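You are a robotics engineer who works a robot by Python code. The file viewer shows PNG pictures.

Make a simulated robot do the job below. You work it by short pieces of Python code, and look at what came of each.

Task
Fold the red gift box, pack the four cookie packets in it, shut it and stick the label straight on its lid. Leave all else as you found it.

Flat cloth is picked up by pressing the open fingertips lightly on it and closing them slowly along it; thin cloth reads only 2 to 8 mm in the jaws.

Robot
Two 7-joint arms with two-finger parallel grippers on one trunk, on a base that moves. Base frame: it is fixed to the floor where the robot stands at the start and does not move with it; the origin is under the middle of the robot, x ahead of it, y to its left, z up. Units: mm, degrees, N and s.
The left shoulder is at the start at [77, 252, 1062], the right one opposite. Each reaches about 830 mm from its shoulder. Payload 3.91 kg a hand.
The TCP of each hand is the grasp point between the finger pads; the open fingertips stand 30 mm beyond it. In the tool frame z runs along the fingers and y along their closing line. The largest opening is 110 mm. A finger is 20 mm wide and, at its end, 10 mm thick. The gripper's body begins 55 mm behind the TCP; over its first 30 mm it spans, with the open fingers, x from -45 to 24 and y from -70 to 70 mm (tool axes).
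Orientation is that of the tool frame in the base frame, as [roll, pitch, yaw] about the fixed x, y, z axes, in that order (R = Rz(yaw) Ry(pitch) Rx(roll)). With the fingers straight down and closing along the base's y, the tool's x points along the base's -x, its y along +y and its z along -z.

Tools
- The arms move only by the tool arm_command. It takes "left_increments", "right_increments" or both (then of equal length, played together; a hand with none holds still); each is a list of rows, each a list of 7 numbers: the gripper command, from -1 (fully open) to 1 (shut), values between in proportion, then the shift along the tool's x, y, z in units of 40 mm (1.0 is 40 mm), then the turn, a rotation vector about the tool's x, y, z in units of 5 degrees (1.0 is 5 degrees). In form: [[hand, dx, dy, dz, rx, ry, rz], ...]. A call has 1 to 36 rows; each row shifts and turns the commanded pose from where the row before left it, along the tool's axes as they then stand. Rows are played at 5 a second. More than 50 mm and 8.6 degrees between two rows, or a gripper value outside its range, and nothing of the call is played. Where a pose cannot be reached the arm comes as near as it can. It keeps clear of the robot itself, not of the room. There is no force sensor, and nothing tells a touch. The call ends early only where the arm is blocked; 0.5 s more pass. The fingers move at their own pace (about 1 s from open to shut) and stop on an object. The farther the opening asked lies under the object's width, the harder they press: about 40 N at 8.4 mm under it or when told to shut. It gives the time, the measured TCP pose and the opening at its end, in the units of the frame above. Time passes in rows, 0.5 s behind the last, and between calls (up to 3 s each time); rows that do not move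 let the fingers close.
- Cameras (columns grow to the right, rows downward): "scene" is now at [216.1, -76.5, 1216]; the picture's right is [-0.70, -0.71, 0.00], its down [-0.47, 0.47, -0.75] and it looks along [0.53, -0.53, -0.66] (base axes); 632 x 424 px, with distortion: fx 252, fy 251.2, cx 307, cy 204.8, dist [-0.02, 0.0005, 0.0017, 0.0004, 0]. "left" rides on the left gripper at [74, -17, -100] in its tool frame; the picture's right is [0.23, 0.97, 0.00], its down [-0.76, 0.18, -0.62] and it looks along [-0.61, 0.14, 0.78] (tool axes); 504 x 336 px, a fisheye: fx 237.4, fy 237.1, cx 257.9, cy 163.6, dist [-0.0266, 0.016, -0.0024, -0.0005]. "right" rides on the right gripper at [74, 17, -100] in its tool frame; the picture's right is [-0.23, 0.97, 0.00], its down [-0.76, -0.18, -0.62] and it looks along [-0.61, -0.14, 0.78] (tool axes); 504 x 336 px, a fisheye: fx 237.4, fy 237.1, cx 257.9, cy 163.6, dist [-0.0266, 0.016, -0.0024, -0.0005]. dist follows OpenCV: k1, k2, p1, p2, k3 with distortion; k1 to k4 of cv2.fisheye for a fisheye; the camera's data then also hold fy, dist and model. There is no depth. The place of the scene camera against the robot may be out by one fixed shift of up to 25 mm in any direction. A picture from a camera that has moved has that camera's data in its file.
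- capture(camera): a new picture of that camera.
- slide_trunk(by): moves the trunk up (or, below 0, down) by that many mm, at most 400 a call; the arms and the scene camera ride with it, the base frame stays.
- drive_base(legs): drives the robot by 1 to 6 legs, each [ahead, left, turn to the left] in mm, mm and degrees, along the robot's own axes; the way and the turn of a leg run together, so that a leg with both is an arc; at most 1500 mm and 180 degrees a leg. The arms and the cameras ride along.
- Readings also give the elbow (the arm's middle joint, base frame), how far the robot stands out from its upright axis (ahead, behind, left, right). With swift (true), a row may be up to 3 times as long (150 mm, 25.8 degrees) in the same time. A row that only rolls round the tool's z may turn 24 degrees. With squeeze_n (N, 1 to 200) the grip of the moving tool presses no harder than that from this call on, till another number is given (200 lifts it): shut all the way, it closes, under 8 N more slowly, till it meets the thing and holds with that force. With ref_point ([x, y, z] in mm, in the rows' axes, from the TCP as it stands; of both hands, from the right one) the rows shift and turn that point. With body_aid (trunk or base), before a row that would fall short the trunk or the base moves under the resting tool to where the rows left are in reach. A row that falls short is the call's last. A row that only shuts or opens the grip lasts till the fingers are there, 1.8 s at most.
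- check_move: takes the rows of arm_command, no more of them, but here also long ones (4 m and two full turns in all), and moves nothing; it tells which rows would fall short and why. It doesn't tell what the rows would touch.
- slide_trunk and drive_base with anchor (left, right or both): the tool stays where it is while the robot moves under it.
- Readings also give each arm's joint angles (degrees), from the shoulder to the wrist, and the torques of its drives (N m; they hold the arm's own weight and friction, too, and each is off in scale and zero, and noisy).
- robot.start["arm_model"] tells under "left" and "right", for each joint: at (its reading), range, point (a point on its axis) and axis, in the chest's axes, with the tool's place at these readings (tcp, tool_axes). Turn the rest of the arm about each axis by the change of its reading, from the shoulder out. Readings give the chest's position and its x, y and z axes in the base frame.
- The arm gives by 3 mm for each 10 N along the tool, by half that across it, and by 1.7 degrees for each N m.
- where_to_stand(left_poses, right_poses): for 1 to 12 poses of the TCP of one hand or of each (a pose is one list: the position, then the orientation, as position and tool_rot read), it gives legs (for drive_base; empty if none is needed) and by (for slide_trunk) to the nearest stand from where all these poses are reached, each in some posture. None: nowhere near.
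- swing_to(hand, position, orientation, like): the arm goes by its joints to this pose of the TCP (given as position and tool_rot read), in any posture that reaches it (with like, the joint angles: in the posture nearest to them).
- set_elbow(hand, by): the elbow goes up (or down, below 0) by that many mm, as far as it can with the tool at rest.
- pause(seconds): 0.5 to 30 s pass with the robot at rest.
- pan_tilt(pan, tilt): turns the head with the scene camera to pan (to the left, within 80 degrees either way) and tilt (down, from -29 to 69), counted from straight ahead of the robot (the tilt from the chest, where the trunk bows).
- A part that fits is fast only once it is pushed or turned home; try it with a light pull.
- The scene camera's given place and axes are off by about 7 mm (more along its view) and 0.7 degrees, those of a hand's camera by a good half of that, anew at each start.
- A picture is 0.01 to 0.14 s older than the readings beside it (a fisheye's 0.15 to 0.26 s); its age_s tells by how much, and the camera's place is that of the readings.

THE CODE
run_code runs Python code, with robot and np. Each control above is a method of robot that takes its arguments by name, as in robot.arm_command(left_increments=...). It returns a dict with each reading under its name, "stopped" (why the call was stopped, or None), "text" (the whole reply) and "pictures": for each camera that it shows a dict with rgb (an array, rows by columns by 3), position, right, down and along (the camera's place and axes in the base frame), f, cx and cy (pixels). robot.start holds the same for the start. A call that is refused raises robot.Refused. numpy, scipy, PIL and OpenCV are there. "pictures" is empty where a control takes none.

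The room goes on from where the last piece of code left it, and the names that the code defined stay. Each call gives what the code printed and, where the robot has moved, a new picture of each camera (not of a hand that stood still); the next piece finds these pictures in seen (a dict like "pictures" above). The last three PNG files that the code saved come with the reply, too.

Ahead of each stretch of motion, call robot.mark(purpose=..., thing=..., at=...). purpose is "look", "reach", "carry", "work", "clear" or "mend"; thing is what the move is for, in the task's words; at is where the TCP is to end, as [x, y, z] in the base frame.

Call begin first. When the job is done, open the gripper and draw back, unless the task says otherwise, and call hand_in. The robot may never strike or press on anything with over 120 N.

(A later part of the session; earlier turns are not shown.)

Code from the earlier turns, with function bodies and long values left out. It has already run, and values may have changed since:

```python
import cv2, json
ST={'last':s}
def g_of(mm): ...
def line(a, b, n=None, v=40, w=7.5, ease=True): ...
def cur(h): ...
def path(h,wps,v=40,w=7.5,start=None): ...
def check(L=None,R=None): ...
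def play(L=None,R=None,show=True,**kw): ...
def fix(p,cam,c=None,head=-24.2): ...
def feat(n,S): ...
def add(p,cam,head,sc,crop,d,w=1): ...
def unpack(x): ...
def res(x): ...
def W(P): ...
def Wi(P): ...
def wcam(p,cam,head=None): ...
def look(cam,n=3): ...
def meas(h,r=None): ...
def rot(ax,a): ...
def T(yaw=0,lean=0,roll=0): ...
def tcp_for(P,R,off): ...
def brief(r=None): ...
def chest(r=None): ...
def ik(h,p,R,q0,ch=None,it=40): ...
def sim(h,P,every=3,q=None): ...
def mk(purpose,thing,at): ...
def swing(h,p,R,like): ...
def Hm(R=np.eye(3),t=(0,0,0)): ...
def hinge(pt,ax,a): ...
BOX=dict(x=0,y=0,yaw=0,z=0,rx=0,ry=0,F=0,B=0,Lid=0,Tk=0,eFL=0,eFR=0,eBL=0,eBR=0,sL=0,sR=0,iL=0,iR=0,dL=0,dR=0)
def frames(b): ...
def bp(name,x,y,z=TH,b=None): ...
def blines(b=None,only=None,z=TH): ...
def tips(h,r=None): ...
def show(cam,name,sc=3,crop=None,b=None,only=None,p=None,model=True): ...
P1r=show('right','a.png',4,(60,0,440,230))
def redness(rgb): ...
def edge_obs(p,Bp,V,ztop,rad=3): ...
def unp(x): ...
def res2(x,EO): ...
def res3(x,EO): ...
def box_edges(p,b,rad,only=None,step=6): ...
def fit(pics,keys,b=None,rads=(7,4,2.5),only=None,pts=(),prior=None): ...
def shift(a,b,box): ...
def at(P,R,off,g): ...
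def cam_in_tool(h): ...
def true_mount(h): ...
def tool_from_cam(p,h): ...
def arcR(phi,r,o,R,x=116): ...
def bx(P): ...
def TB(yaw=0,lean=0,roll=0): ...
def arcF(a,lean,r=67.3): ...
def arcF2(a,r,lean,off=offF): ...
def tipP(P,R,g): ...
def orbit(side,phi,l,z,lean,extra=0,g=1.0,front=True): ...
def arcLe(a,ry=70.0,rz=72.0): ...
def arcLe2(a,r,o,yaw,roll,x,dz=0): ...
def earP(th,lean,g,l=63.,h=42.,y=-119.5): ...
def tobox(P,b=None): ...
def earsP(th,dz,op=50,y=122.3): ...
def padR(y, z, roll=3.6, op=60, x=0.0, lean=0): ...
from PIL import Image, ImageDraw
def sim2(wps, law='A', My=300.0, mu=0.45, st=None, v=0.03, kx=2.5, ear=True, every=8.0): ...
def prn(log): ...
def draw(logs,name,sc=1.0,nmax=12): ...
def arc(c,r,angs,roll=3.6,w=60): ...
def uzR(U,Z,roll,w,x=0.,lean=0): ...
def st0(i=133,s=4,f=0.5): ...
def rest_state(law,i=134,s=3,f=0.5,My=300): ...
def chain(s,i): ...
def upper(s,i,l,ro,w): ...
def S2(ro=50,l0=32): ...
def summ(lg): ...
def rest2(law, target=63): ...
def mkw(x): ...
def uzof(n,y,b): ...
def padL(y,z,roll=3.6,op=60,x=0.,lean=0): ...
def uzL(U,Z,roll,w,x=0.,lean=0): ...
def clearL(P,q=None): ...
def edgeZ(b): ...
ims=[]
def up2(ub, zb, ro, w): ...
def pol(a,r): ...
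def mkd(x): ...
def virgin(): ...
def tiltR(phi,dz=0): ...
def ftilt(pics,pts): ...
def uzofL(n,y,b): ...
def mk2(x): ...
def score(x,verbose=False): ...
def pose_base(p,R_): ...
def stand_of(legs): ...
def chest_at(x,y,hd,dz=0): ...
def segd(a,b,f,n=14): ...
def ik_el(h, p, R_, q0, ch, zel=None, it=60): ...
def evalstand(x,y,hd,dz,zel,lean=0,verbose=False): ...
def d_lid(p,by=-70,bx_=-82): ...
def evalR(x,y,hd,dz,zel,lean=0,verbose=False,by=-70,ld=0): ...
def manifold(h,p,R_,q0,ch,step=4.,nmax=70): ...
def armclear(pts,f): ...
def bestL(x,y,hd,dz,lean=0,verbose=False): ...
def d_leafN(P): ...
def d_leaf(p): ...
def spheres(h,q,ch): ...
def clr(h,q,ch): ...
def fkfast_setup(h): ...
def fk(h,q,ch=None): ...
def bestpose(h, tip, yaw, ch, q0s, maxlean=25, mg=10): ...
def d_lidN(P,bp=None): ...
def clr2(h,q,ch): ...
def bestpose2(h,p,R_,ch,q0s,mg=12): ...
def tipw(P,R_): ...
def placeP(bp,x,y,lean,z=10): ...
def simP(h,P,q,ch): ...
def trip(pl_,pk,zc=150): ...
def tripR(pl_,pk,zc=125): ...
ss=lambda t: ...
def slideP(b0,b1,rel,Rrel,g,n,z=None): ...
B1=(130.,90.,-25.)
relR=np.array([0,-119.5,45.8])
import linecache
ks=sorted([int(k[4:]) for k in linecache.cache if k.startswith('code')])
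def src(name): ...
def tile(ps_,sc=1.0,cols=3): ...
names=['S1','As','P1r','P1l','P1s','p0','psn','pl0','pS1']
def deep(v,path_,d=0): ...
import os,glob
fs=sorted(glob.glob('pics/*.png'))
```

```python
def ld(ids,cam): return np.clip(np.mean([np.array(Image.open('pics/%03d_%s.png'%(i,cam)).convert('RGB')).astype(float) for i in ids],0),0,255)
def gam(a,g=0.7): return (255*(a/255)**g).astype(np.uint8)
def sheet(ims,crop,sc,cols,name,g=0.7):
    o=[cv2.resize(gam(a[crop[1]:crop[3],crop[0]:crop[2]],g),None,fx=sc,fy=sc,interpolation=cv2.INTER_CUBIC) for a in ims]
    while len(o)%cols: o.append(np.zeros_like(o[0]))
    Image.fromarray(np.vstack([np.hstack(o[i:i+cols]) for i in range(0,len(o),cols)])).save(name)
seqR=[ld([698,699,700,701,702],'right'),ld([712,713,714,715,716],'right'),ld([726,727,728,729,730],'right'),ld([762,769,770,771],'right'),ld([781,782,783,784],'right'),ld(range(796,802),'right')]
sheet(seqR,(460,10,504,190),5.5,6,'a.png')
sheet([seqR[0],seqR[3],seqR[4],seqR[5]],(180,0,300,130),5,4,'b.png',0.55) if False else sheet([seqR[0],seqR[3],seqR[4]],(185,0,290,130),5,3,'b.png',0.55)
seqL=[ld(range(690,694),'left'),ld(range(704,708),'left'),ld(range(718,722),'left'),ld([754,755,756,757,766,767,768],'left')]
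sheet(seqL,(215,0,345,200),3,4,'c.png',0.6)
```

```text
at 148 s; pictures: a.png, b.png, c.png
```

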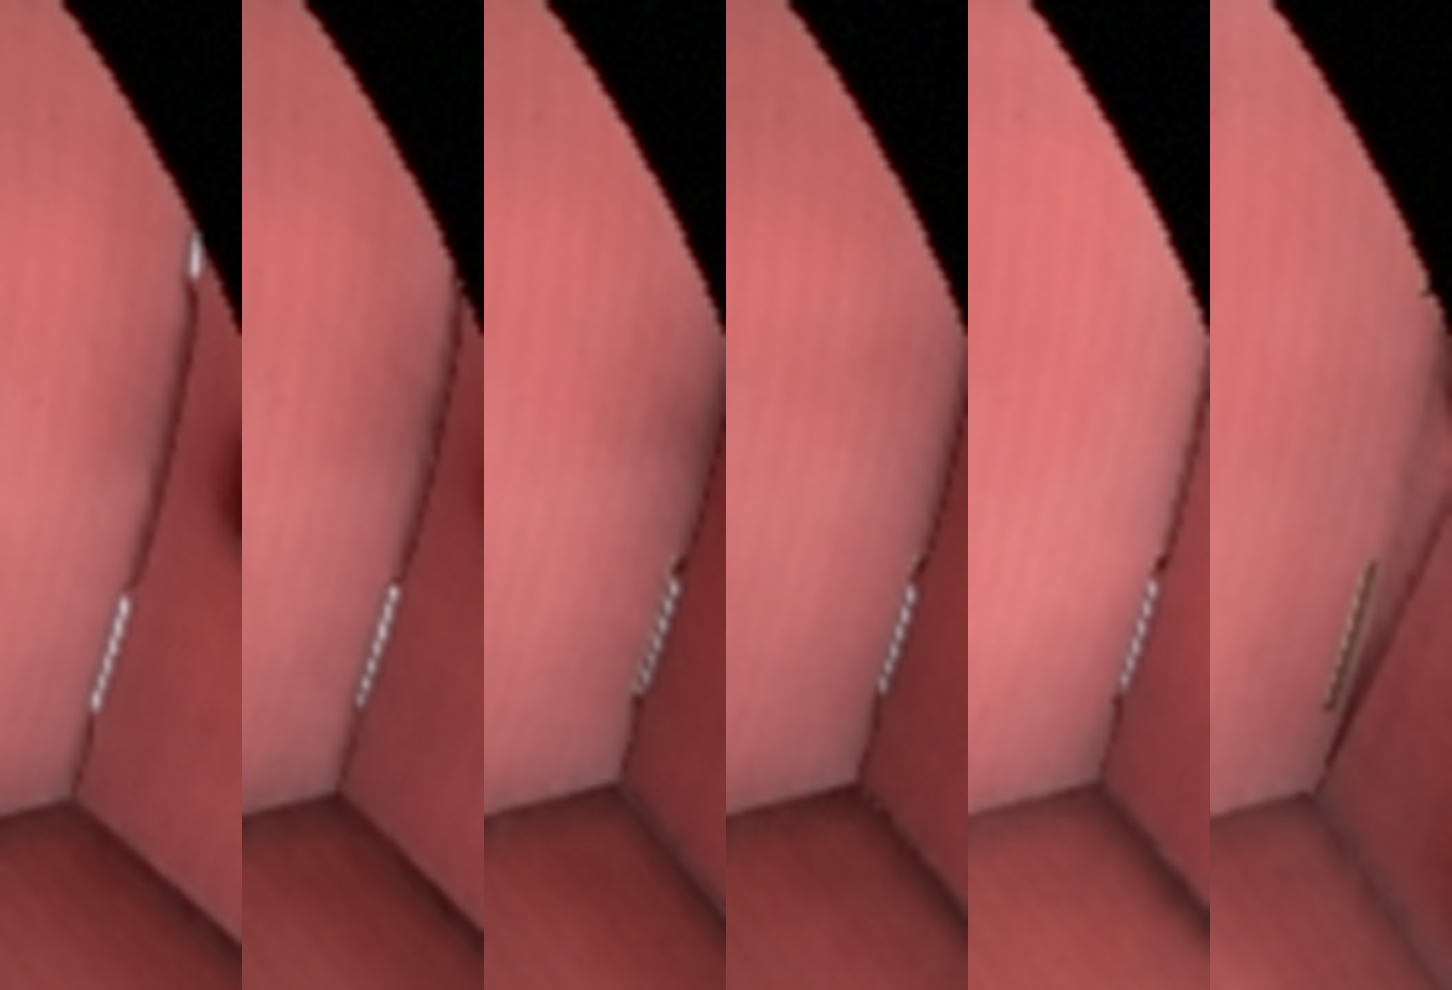

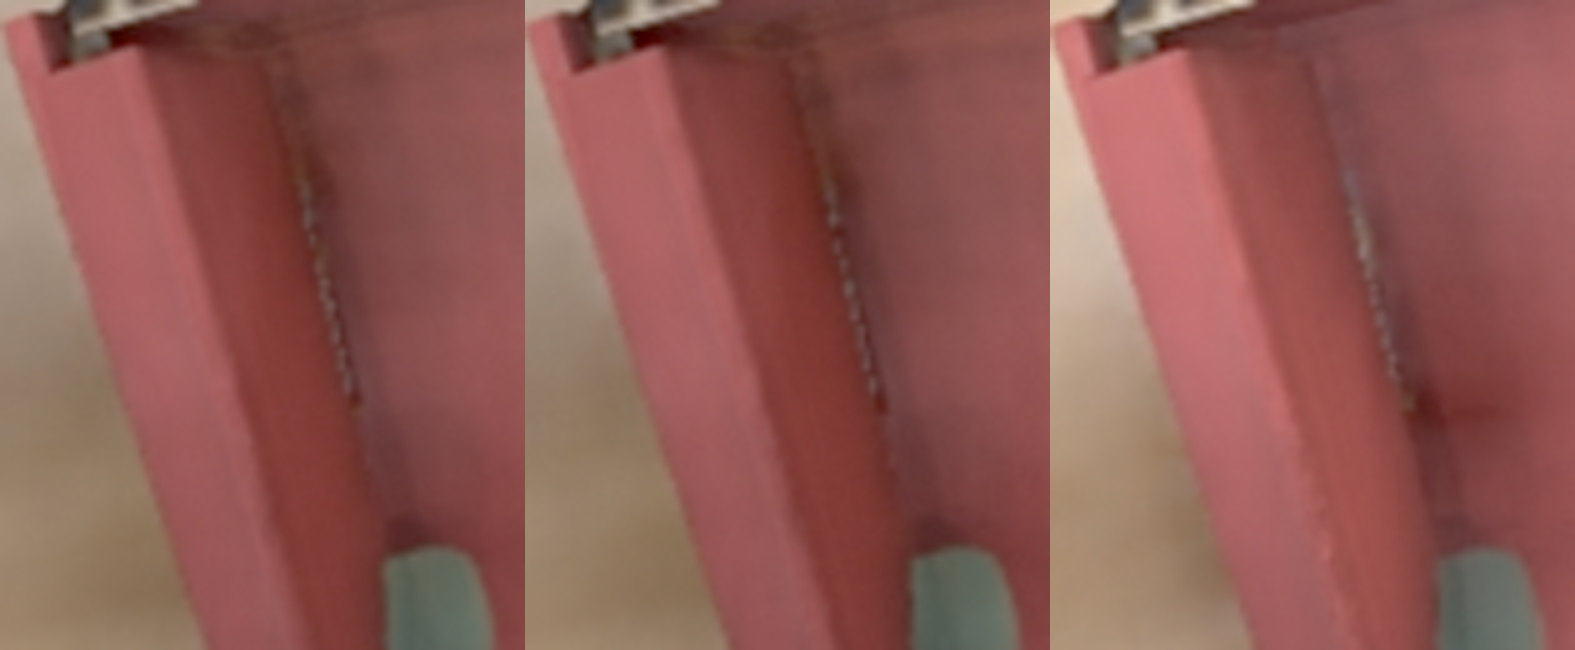

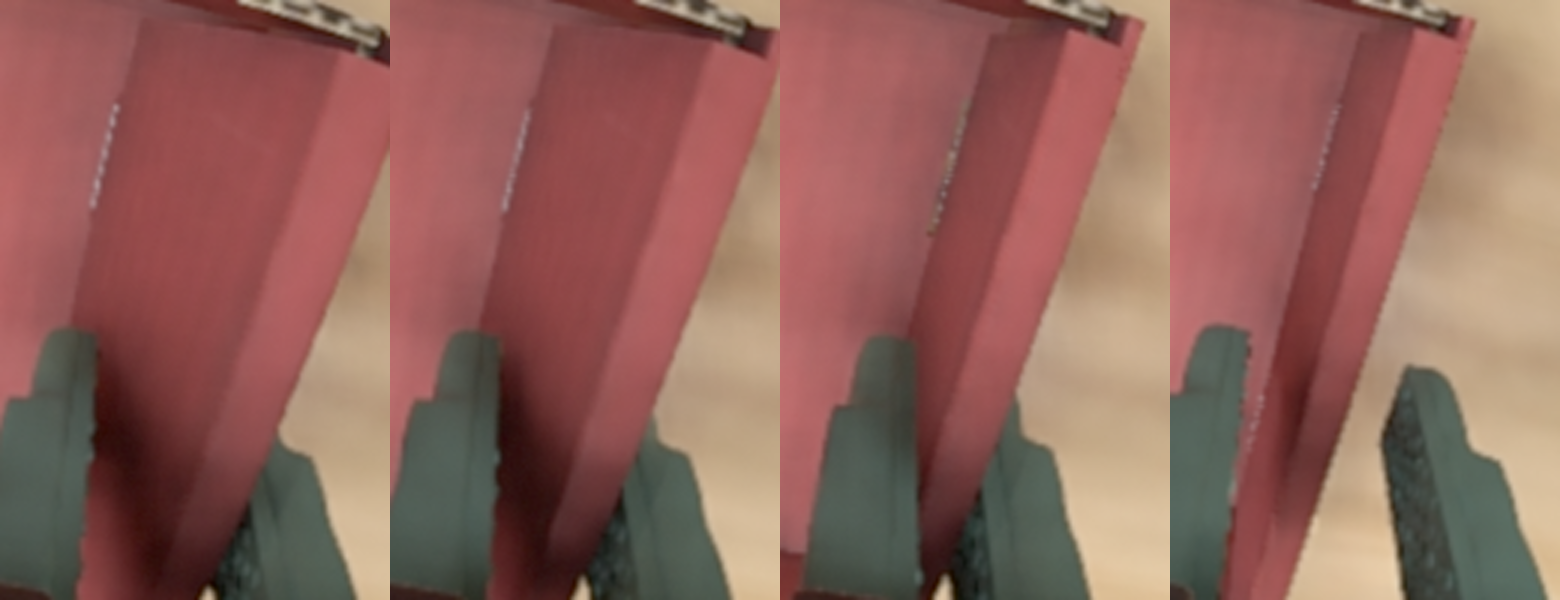

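```python
for k,a in enumerate(seqR[:5]):
    g=(a[...,1]/255)**2.2; bl=(a[...,2]/255)**2.2; o=[]
    for row in range(121,134):
        seg=bl[row,470:497]; j=seg.argmax(); bg=np.r_[seg[j-4:j-2],seg[j+3:j+5]].mean(); o.append(((seg[j-2:j+3]-bg).sum(),470+j+((seg[j-2:j+3]-bg)*np.arange(-2,3)).sum()/(seg[j-2:j+3]-bg).sum()))
    o=np.array(o); print(k,o[:,0].mean().round(3),o[:,1].mean().round(2))
ims=[ld([i],'left') for i in (584,592,596,608,621,632,650,660,670,680)]
Image.fromarray(tile([dict(rgb=gam(a,0.8)) for a in ims],0.75,4)).save('b.png')
sheet([P1r['rgb'].astype(float)],(60,50,120,125),12,1,'a.png',0.8)
```

```text
0 0.248 479.81
1 0.181 483.81
Traceback (most recent call last):
  File "code163", line 4, in <module>
    seg=bl[row,470:497]; j=seg.argmax(); bg=np.r_[seg[j-4:j-2],seg[j+3:j+5]].mean(); o.append(((seg[j-2:j+3]-bg).sum(),470+j+((seg[j-2:j+3]-bg)*np.arange(-2,3)).sum()/(seg[j-2:j+3]-bg).sum()))
                                                                                                                              ~~~~~~~~~~~~~~~~~^~~~~~~~~~~~~~~~
ValueError: operands could not be broadcast together with shapes (0,) (5,)
at 148 s; pictures: none, as the robot has not moved
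```

```python
for k,a in enumerate(seqR[:5]):
    o=[]
    for row in range(121,134):
        seg=((a[row,:,2]/255)**2.2); j=474+seg[474:497].argmax(); l_,r_=seg[j-4:j-2].mean(),seg[j+3:j+5].mean(); bg=(l_+r_)/2; e=seg[j-2:j+3]-bg
        o.append((e.sum()/l_,j+(e*np.arange(-2,3)).sum()/e.sum(),seg[j]/l_))
    o=np.array(o); print(k,o.mean(0).round(2))
ims=[ld([i],'left') for i in (584,592,596,608,621,632,650,660,670,680)]
Image.fromarray(tile([dict(rgb=gam(a,0.8)) for a in ims],0.75,4)).save('b.png')
sheet([P1r['rgb'].astype(float)],(60,50,120,125),12,1,'a.png',0.8)
```

```text
0 [  5.63 479.81   4.67]
1 [  4.56 483.81   4.03]
2 [  1.72 481.08   2.  ]
3 [  2.9  485.37   2.87]
4 [  2.22 487.49   2.4 ]
at 148 s; pictures: b.png, a.png
```

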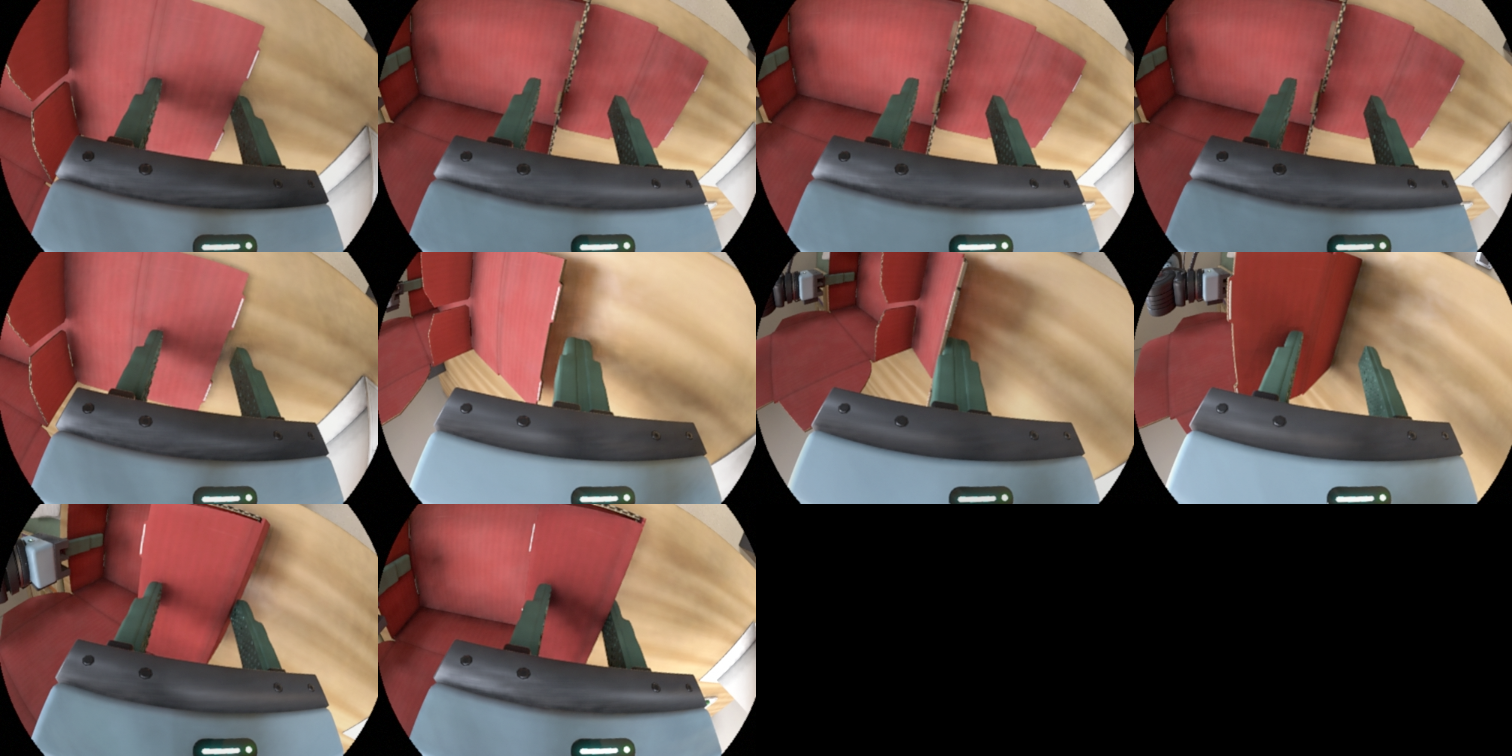

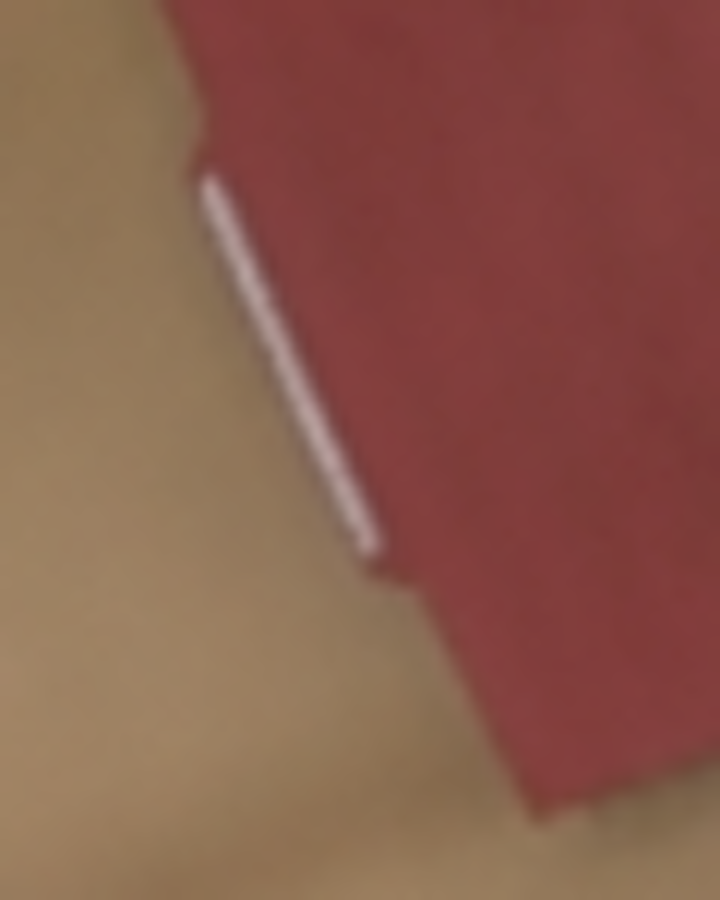

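```python
BOX.update(x=130,y=90,yaw=-25,F=85,B=83,Lid=2,sL=53,iL=109,sR=88,iR=160)
QL=[(-50,52,35,60),(-32,59,35,60),(-11,61,32,60),(1,60,26,60),(1,59,13,60),(0.5,53,0,55),(0.5,41,0,42),(0,28,0,26),(-1,18,0,9)]
ch=chest()
for bpz in [(130,90,-25),(100,70,-25),(70,50,-20),(40,20,-15),(0,-10,-10)]:
    BP=bpz; BOX.update(x=bpz[0],y=bpz[1],yaw=bpz[2])
    for lean in(0,10,20):
        P=line(cur('left'),uzL(-60,110,35,60,0,lean),n=12)+[uzL(*q,0,lean) for q in QL]
        o=simP('left',P,np.array(ST['last']['left_joint angles']),ch)
        print(bpz,lean,'err',round(max(e[1] for e in o),1),'clr',np.round(np.min([e[2] for e in o],0)),'q4min',round(min(e[0][3] for e in o)),'q',np.round(o[13][0]),np.round(o[13][3]))
BOX.update(x=130,y=90,yaw=-25); BP=B1
```

```text
(130, 90, -25) 0 err 147.8 clr [-37.  26.  19.] q4min 3 q [ 126.    9.  -66.    3.  -82.  109. -171.] [-107.  273.  252.]
(130, 90, -25) 10 err 112.3 clr [-52.  64.  35.] q4min 20 q [ 120.   18.  -58.   22.  -84.  102. -171.] [-112.  324.  223.]
(130, 90, -25) 20 err 112.2 clr [-67. 101.  53.] q4min 14 q [ 112.   25.  -47.   39.  -87.   96. -171.] [-125.  365.  184.]
(100, 70, -25) 0 err 114.1 clr [-42.  26.  18.] q4min 3 q [ 122.   13.  -63.   16.  -82.  108. -171.] [-107.  293.  234.]
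(100, 70, -25) 10 err 75.2 clr [-53.  64.  36.] q4min 22 q [ 113.   23.  -51.   41.  -86.  102. -171.] [-122.  356.  188.]
(100, 70, -25) 20 err 57.0 clr [-69. 101.  55.] q4min 47 q [ 105.   29.  -43.   57.  -88.   95. -171.] [-141.  391.  152.]
(70, 50, -20) 0 err 9.4 clr [-40.  26.  25.] q4min 44 q [ 116.   29.  -67.   53.  -72.   98. -170.] [-131.  383.  198.]
(70, 50, -20) 10 err 8.1 clr [-51.  64.  43.] q4min 60 q [ 112.   36.  -64.   67.  -73.   89. -170.] [-151.  421.  183.]
(70, 50, -20) 20 err 12.8 clr [-58. 101.  55.] q4min 71 q [ 107.   41.  -59.   77.  -76.   81. -171.] [-172.  448.  163.]
(40, 20, -15) 0 err 0.0 clr [-33.  26.  27.] q4min 69 q [ 117.   37.  -75.   74.  -65.   86. -156.] [-153.  427.  204.]
(40, 20, -15) 10 err 0.0 clr [-33.  64.  43.] q4min 80 q [ 115.   43.  -74.   85.  -69.   77. -157.] [-172.  456.  197.]
(40, 20, -15) 20 err 0.0 clr [-27. 101.  55.] q4min 90 q [ 113.   49.  -73.   94.  -73.   68. -158.] [-192.  480.  191.]
(0, -10, -10) 0 err 0.0 clr [-6. 26. 27.] q4min 90 q [ 117.   43.  -76.   93.  -67.   78. -140.] [-172.  456.  202.]
(0, -10, -10) 10 err 0.0 clr [ 4. 64. 43.] q4min 99 q [ 115.   48.  -75.  102.  -73.   70. -140.] [-189.  477.  199.]
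(0, -10, -10) 20 err 0.0 clr [ 19. 101.  55.] q4min 107 q [ 114.   53.  -75.  110.  -80.   61. -140.] [-208.  496.  196.]
at 148 s; pictures: none, as the robot has not moved
```

```python
p,R_,g=cur('right')
mk('mend','red gift box: right inner panel',p)
R=[(p,R_,g_of(24)),(p,R_,g_of(16)),(p,R_,g_of(9)),(p,R_,1.0),(p,R_,1.0),(p,R_,1.0)]
r=play(None,R)
pr=look('right',6); pl=look('left',6); ps=look('scene',6)
sheet([seqR[4],pr['rgb'].astype(float)],(170,0,300,130),5,2,'b.png',0.55)
show('scene','a.png',sc=5,crop=(160,90,380,245),p=ps,model=False)
```

```text
["right joints allow a turn about the tool's z of: [290.0, -70.0]"]
left pos [-195.7  329.9  169.6] open 30.6 err [ 2.3 -0.1 -0.4] [0.2 0.1 0.1] J [133.8, 79.9, -70.5, 137.6, -65.0, 108.8, -116.0] elb [-348.  578.  248.] tq [7.89, -2.1, 5.64, -1.9, 0.11, -0.21, -0.1]
right pos [ 80.1 -17.7  45.6] open 8.2 err [ 0.6  0.6 -0.2] [-0.1  0.4 -0.2] J [130.7, 3.2, -103.0, 60.5, -76.2, 83.7, -101.1] elb [-121. -245.  263.] tq [22.32, 1.13, 6.97, -2.12, 0.01, -0.09, -0.07]
at 150 s; pictures: scene, right, b.png, a.png
```

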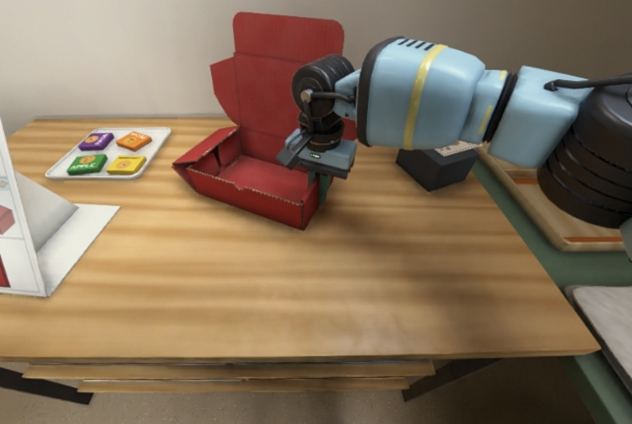

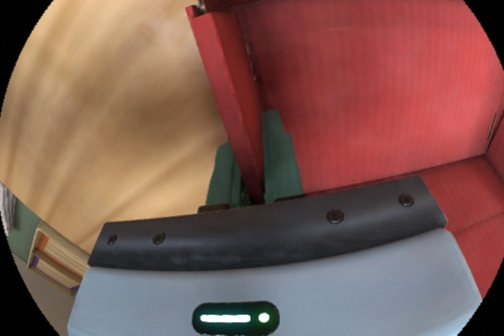

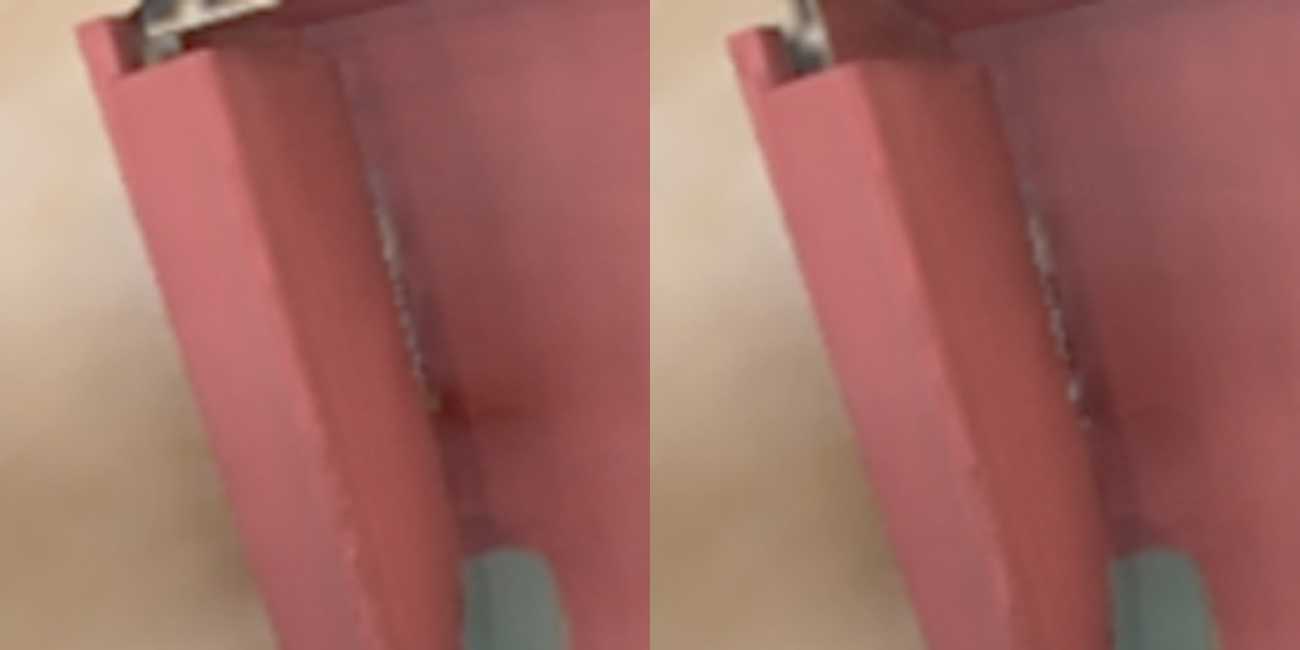

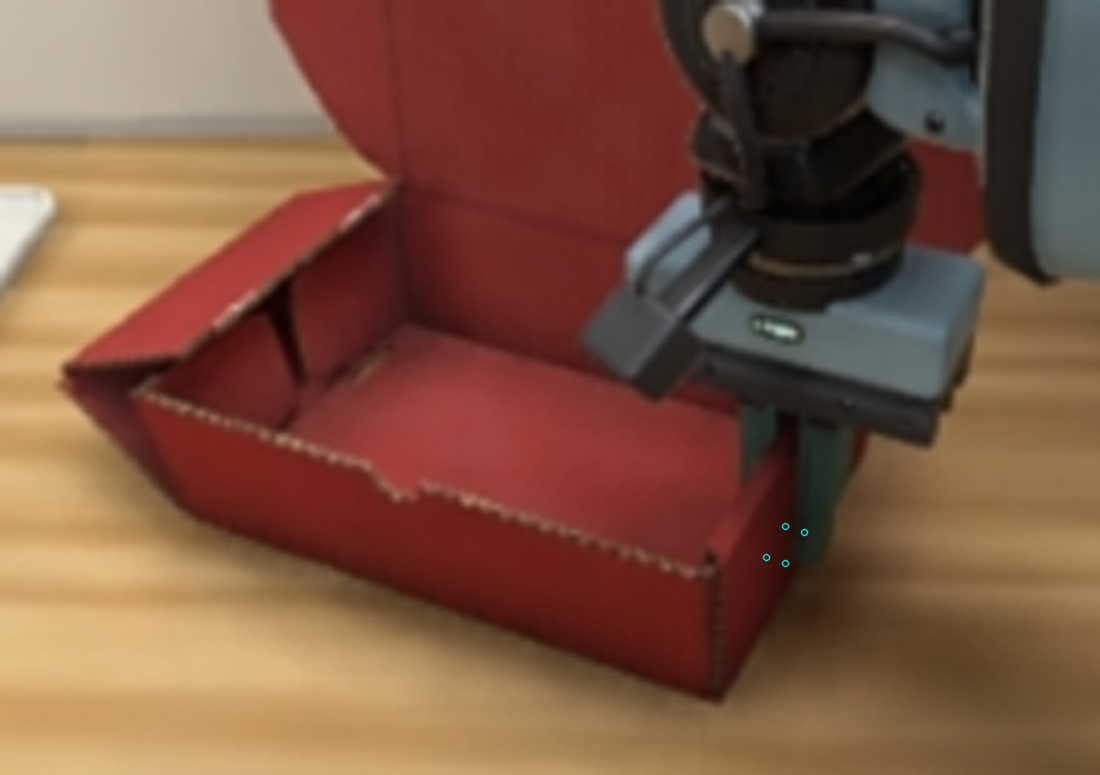

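```python
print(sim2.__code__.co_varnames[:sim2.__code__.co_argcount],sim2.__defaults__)
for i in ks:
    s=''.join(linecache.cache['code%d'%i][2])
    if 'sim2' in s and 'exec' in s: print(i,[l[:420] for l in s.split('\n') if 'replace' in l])
QL=[(-58,48,40,66),(-36,46,40,66),(-27,50,34,64),(-17,54,26,62),(-8,58,16,60),(-0.5,60,6,60),(0,54,0,56),(0,47,0,49),(0,40,0,43),(0,30,0,38),(0,22,0,34),(0,17,0,32)]
rd=np.radians
for mu in(0.4,1.0):
  for s0,i0 in((53,109),(48,104),(58,114)):
    st=dict(a=[rd(s0),rd(s0+i0/2-2),rd(s0+i0)],th0=[0]*3,mx=[rd(2*s0),rd(i0-4),rd(i0+4)])
    lg,_=sim2(QL,'A',mu=mu,st=st,v=0.05,My=280)
    print(mu,s0,i0,[(round(e['s']),round(e['i1']+e['i2']),' '.join(e['info'])) for e in lg if e['end']])
```

```text
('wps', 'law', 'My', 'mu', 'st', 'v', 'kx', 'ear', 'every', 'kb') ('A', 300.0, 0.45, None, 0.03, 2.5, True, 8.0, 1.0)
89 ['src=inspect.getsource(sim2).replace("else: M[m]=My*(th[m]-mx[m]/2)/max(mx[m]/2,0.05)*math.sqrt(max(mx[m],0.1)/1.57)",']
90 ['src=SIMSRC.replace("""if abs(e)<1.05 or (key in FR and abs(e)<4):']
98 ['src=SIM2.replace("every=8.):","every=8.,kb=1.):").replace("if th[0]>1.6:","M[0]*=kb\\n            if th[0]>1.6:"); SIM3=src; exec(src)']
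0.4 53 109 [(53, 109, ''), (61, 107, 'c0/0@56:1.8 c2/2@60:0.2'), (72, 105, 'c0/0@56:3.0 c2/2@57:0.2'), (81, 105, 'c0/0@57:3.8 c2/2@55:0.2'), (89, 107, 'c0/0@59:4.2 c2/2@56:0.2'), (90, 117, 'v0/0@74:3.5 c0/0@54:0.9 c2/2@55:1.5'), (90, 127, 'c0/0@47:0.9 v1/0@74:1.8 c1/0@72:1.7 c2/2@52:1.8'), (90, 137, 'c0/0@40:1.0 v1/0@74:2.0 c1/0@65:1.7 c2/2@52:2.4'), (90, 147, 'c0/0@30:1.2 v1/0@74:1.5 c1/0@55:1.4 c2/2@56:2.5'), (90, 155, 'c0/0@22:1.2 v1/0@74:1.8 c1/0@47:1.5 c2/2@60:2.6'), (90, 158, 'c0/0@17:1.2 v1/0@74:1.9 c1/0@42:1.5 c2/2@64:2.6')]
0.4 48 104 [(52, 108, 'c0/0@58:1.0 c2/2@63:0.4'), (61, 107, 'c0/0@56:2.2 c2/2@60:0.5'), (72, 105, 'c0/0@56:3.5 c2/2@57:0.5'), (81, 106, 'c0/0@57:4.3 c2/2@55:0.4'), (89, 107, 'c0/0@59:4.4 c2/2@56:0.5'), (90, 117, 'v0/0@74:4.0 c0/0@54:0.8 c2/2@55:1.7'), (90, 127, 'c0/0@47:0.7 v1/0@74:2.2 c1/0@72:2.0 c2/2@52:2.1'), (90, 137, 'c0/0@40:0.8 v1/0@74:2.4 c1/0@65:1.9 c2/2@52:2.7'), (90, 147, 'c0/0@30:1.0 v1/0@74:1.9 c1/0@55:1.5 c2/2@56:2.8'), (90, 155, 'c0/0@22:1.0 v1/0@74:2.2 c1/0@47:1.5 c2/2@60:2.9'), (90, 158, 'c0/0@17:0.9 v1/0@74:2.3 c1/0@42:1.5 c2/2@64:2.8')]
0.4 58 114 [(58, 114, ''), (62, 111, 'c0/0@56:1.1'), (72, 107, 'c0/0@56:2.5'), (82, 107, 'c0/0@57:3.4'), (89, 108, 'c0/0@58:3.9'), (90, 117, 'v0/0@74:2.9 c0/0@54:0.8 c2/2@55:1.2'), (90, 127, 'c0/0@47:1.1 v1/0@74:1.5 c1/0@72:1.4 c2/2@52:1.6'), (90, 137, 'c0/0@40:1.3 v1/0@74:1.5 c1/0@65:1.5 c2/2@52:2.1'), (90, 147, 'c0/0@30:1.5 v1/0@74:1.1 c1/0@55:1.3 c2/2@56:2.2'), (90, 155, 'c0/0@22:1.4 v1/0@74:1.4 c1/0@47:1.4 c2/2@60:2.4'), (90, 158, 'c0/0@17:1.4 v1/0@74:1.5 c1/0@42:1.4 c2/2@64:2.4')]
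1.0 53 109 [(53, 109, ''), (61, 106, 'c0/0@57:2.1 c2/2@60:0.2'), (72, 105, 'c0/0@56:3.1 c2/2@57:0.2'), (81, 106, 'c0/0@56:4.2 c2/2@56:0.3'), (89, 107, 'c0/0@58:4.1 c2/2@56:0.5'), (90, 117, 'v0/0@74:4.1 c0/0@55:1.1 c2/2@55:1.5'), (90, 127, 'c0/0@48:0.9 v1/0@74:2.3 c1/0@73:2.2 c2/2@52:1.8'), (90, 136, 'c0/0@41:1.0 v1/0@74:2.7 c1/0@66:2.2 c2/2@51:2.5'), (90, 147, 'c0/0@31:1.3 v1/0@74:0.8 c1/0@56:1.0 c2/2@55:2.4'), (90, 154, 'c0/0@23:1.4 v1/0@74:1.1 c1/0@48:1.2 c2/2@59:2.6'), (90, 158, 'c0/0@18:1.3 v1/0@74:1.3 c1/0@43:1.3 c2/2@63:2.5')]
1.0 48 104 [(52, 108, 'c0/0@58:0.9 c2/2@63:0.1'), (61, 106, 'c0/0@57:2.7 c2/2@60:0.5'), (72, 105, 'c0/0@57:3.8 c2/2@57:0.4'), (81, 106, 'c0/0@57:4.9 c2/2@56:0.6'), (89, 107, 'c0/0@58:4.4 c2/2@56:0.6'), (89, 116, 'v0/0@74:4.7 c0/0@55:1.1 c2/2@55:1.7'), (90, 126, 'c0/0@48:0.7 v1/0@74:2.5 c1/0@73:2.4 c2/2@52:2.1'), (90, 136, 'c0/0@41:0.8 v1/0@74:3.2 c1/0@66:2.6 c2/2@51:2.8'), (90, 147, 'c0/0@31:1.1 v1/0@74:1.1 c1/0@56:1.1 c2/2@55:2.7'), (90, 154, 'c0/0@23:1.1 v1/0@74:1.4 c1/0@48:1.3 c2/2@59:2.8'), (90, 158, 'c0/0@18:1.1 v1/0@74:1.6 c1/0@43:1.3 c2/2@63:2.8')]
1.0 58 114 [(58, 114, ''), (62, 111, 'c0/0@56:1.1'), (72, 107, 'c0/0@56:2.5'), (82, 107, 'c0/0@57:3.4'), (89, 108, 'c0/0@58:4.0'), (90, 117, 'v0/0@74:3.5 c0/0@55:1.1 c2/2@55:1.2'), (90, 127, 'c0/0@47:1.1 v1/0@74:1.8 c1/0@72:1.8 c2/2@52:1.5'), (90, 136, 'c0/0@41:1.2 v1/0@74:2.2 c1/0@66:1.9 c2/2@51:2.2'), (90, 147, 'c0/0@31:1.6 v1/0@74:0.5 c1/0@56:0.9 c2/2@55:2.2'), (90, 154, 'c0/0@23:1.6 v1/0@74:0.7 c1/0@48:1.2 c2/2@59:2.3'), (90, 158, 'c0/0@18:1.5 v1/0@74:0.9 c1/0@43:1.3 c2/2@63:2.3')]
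at 150 s; pictures: none, as the robot has not moved
```

```python
B2=(-82.,-70.,0.)
PR=slideP(B1,B2,relR,T(0),1.0,10)
BOX.update(x=B2[0],y=B2[1],yaw=0,sR=90,iR=180,sL=53,iL=109); BP=B2
PL=path('left',[(np.array([-150,265,170.]),T(0,0,-15),g_of(50),{'n':4}),uzL(-82,100,40,66)+({'n':6},),uzL(-62,52,40,66)+({'n':3},)])
print(check(PL,PR)['text'])
o=simP('left',PL,np.array(ST['last']['left_joint angles']),chest()); print([tuple(np.round(e[2])) for e in o]); print([np.round(q[0]) for q in PL])
```

```text
every row is in reach
[(np.float64(128.0), np.float64(266.0), np.float64(205.0)), (np.float64(120.0), np.float64(256.0), np.float64(189.0)), (np.float64(112.0), np.float64(245.0), np.float64(174.0)), (np.float64(106.0), np.float64(235.0), np.float64(158.0)), (np.float64(103.0), np.float64(218.0), np.float64(138.0)), (np.float64(105.0), np.float64(201.0), np.float64(118.0)), (np.float64(110.0), np.float64(183.0), np.float64(99.0)), (np.float64(103.0), np.float64(165.0), np.float64(79.0)), (np.float64(90.0), np.float64(145.0), np.float64(59.0)), (np.float64(78.0), np.float64(126.0), np.float64(40.0)), (np.float64(73.0), np.float64(114.0), np.float64(36.0)), (np.float64(69.0), np.float64(104.0), np.float64(33.0)), (np.float64(65.0), np.float64(95.0), np.float64(30.0))]
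[array([-186.,  314.,  170.]), array([-174.,  298.,  170.]), array([-162.,  281.,  170.]), array([-150.,  265.,  170.]), array([-139.,  242.,  166.]), array([-127.,  220.,  161.]), array([-116.,  197.,  157.]), array([-105.,  174.,  153.]), array([-93., 152., 148.]), array([-82., 129., 144.]), array([-82., 122., 128.]), array([-82., 116., 112.]), array([-82., 109.,  96.])]
at 150 s; pictures: scene
```

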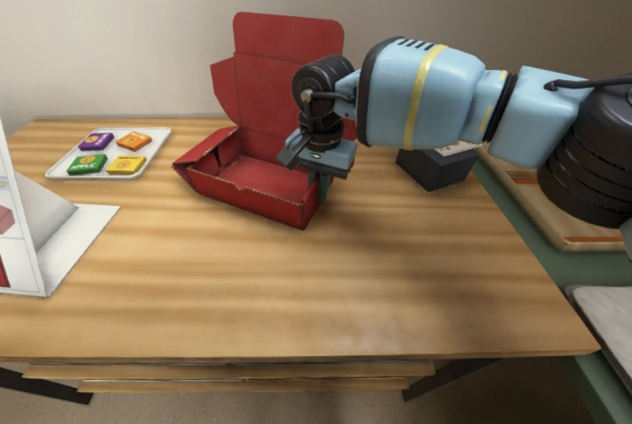

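```python
mk('mend','red gift box: left side wall',PL[-1][0])
r=play(PL,PR)
pl=look('left',6); ps=look('scene',4); pr=look('right',4)
b=dict(BOX,F=84,B=83)
show('left','l.png',sc=3,p=pl,b=b,crop=(60,0,414,250),only=['sL','iL','pL','F','eFL','eBL','base'])
show('scene','s.png',sc=3,p=ps,b=b,crop=(120,40,520,345))
```

```text
["left joints allow a turn about the tool's z of: [60.0, -320.0]", "right joints allow a turn about the tool's z of: [290.0, -60.0]"]
left pos [-81.1 110.7  95. ] open 65.7 err [ 0.9  1.7 -1.2] [ 0.1  0.2 -0. ] J [113.8, 54.9, -77.3, 122.7, -75.2, 60.6, -114.2] elb [-219.  506.  200.] tq [15.39, 1.97, 7.75, 0.78, 0.47, -0.73, -0.11]
right pos [ -81.6 -189.9   45.7] open 8.2 err [ 0.4 -0.4 -0.1] [-0.3 -0.1 -0.3] J [137.6, 44.2, -106.4, 119.1, -83.0, 80.1, -108.7] elb [-210. -469.  287.] tq [16.27, -0.81, 7.79, -1.37, -0.01, -0.13, 0.01]
at 153 s; pictures: scene, right, left, l.png, s.png
```

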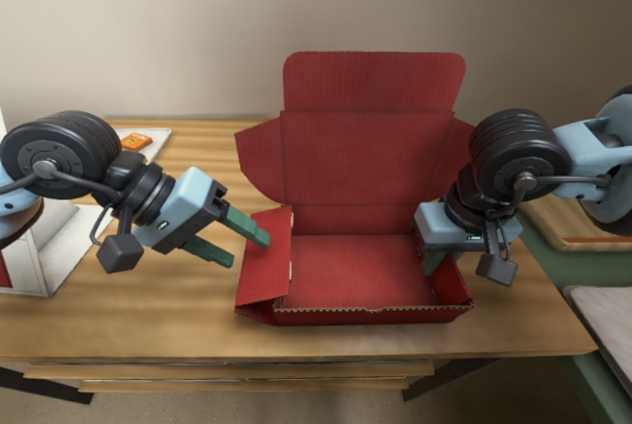

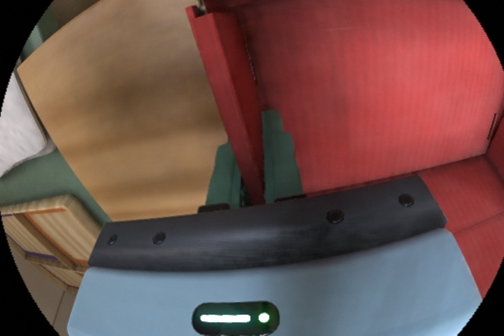

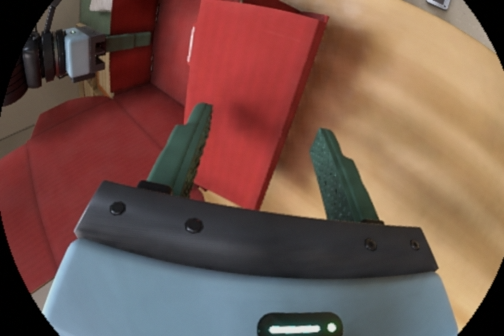

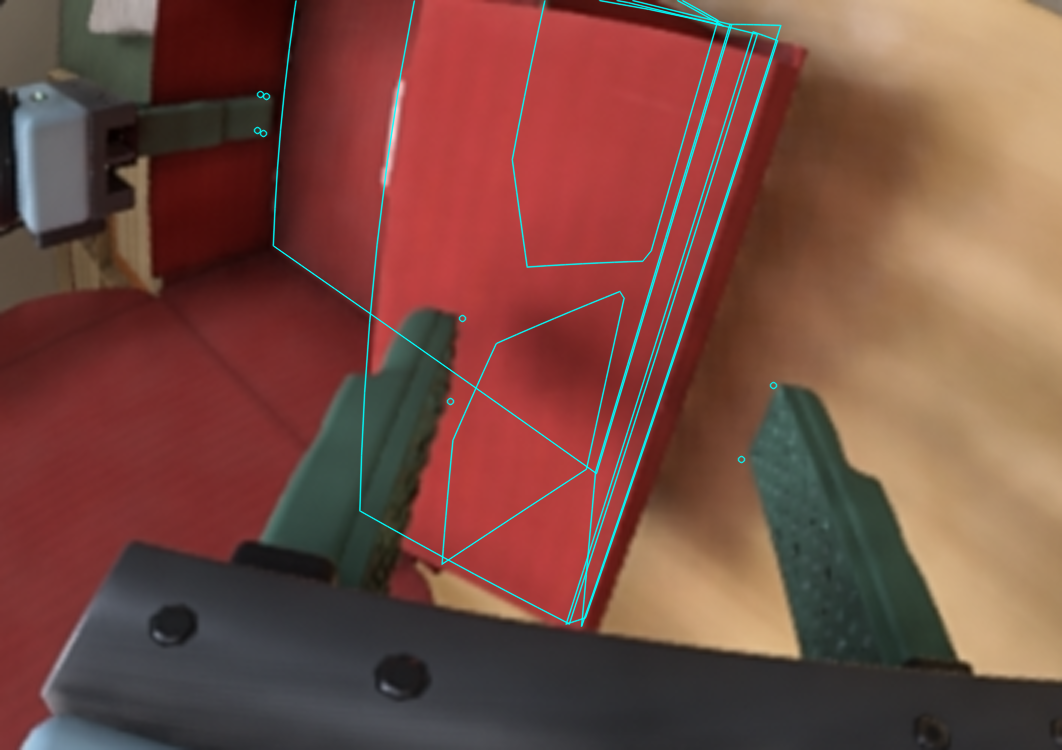

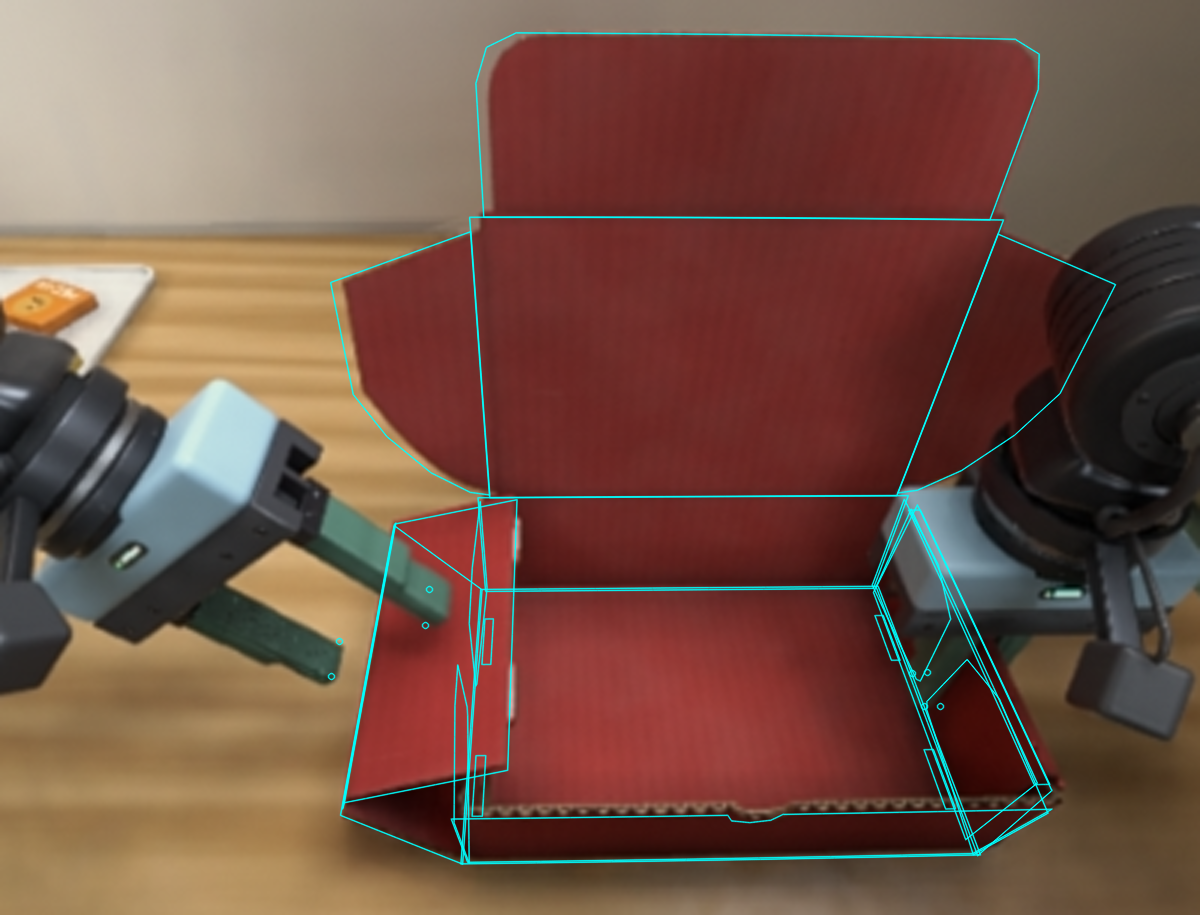

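```python
pl=look('left',10); ps=look('scene',8)
sheet([pl['rgb'].astype(float)],(290,0,345,45),16,1,'a.png',0.7)
sheet([ps['rgb'].astype(float)],(225,285,295,335),14,1,'b.png',0.6)
sheet([pl['rgb'].astype(float)],(85,0,175,110),8,1,'c.png',0.6)
```

```text
at 153 s; pictures: a.png, b.png, c.png
```

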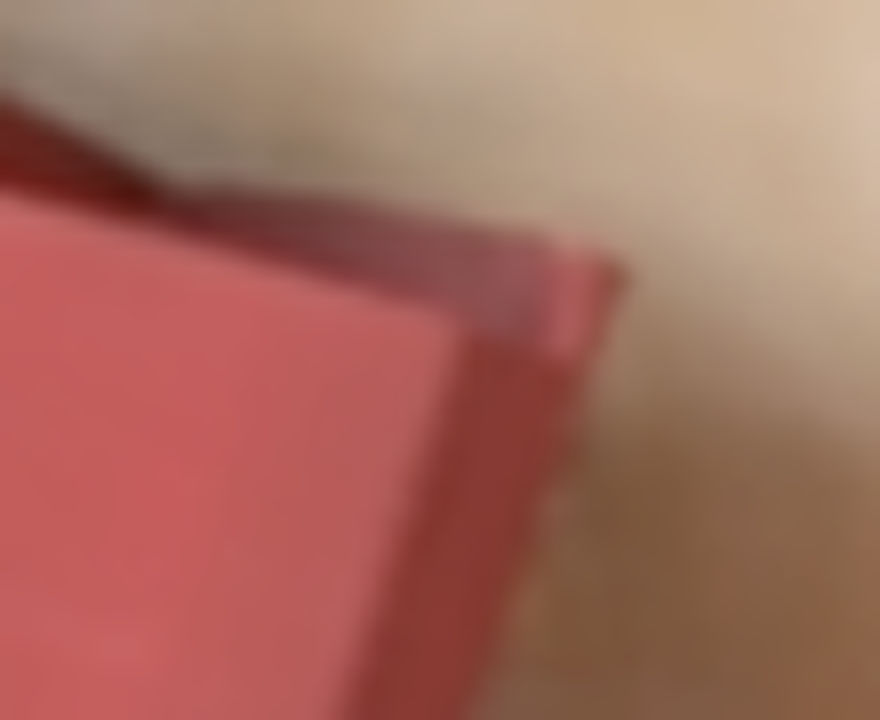

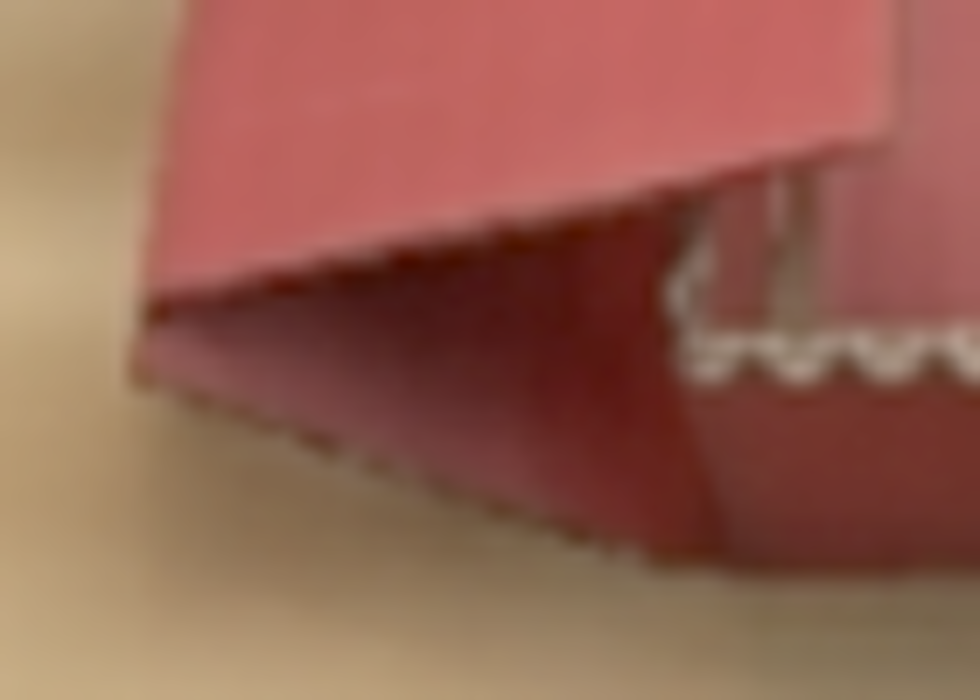

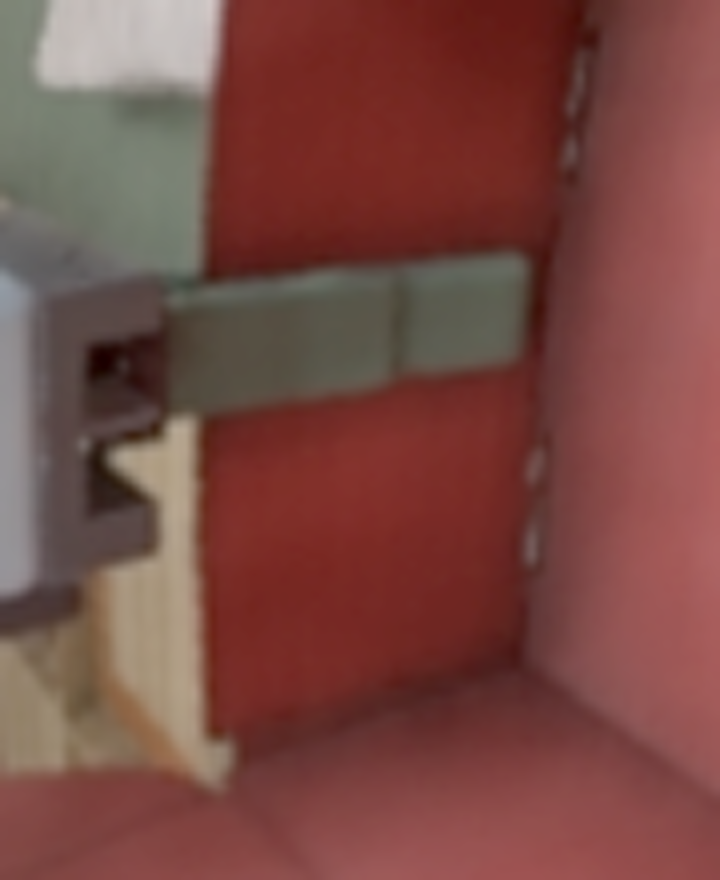

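```python
BOX.update(y=-70.5,x=-81)
QL=[(-48,47,40,66),(-37,46,40,66),(-27,50,34,64),(-17,54,27,62),(-8,58,19,60),(-2,60,12,60),(0,58,5,58),(0,54,0,56),(0,47,0,49),(0,40,0,43),(0,31,0,38),(0,23,0,35),(0,18,0,33),(0,17,0,33)]
L=[uzL(*q) for q in QL]
mk('mend','red gift box: left side wall',L[-1][0])
r=play(L,None)
pl=look('left',6); ps=look('scene',4); pr=look('right',6)
show('left','l.png',sc=4,p=pl,crop=(150,0,400,200),model=False)
show('scene','s.png',sc=4,p=ps,crop=(220,170,500,345),model=False)
show('right','r.png',sc=6,p=pr,crop=(384,20,504,200),model=False)
```

```text
["left joints allow a turn about the tool's z of: [80.0, -290.0]"]
left pos [-80.4  37.3  47.7] open 32.7 err [0.6 1.3 0.7] [ 0.  -0.2  0.1] J [129.1, 21.9, -95.0, 109.1, -84.8, 85.6, -91.4] elb [-118.  344.  259.] tq [16.17, -0.96, 7.44, 0.3, 0.29, -0.74, -0.14]
right pos [ -81.3 -189.8   45.5] open 8.3 err [ 0.7 -0.3 -0.3] [-0.5 -0.   0.1] J [138.5, 44.0, -106.9, 119.0, -82.3, 80.1, -109.2] elb [-210. -465.  286.] tq [16.31, -1.18, 8.42, -1.26, 0.06, -0.61, -0.07]
at 156 s; pictures: scene, left, l.png, s.png, r.png
```

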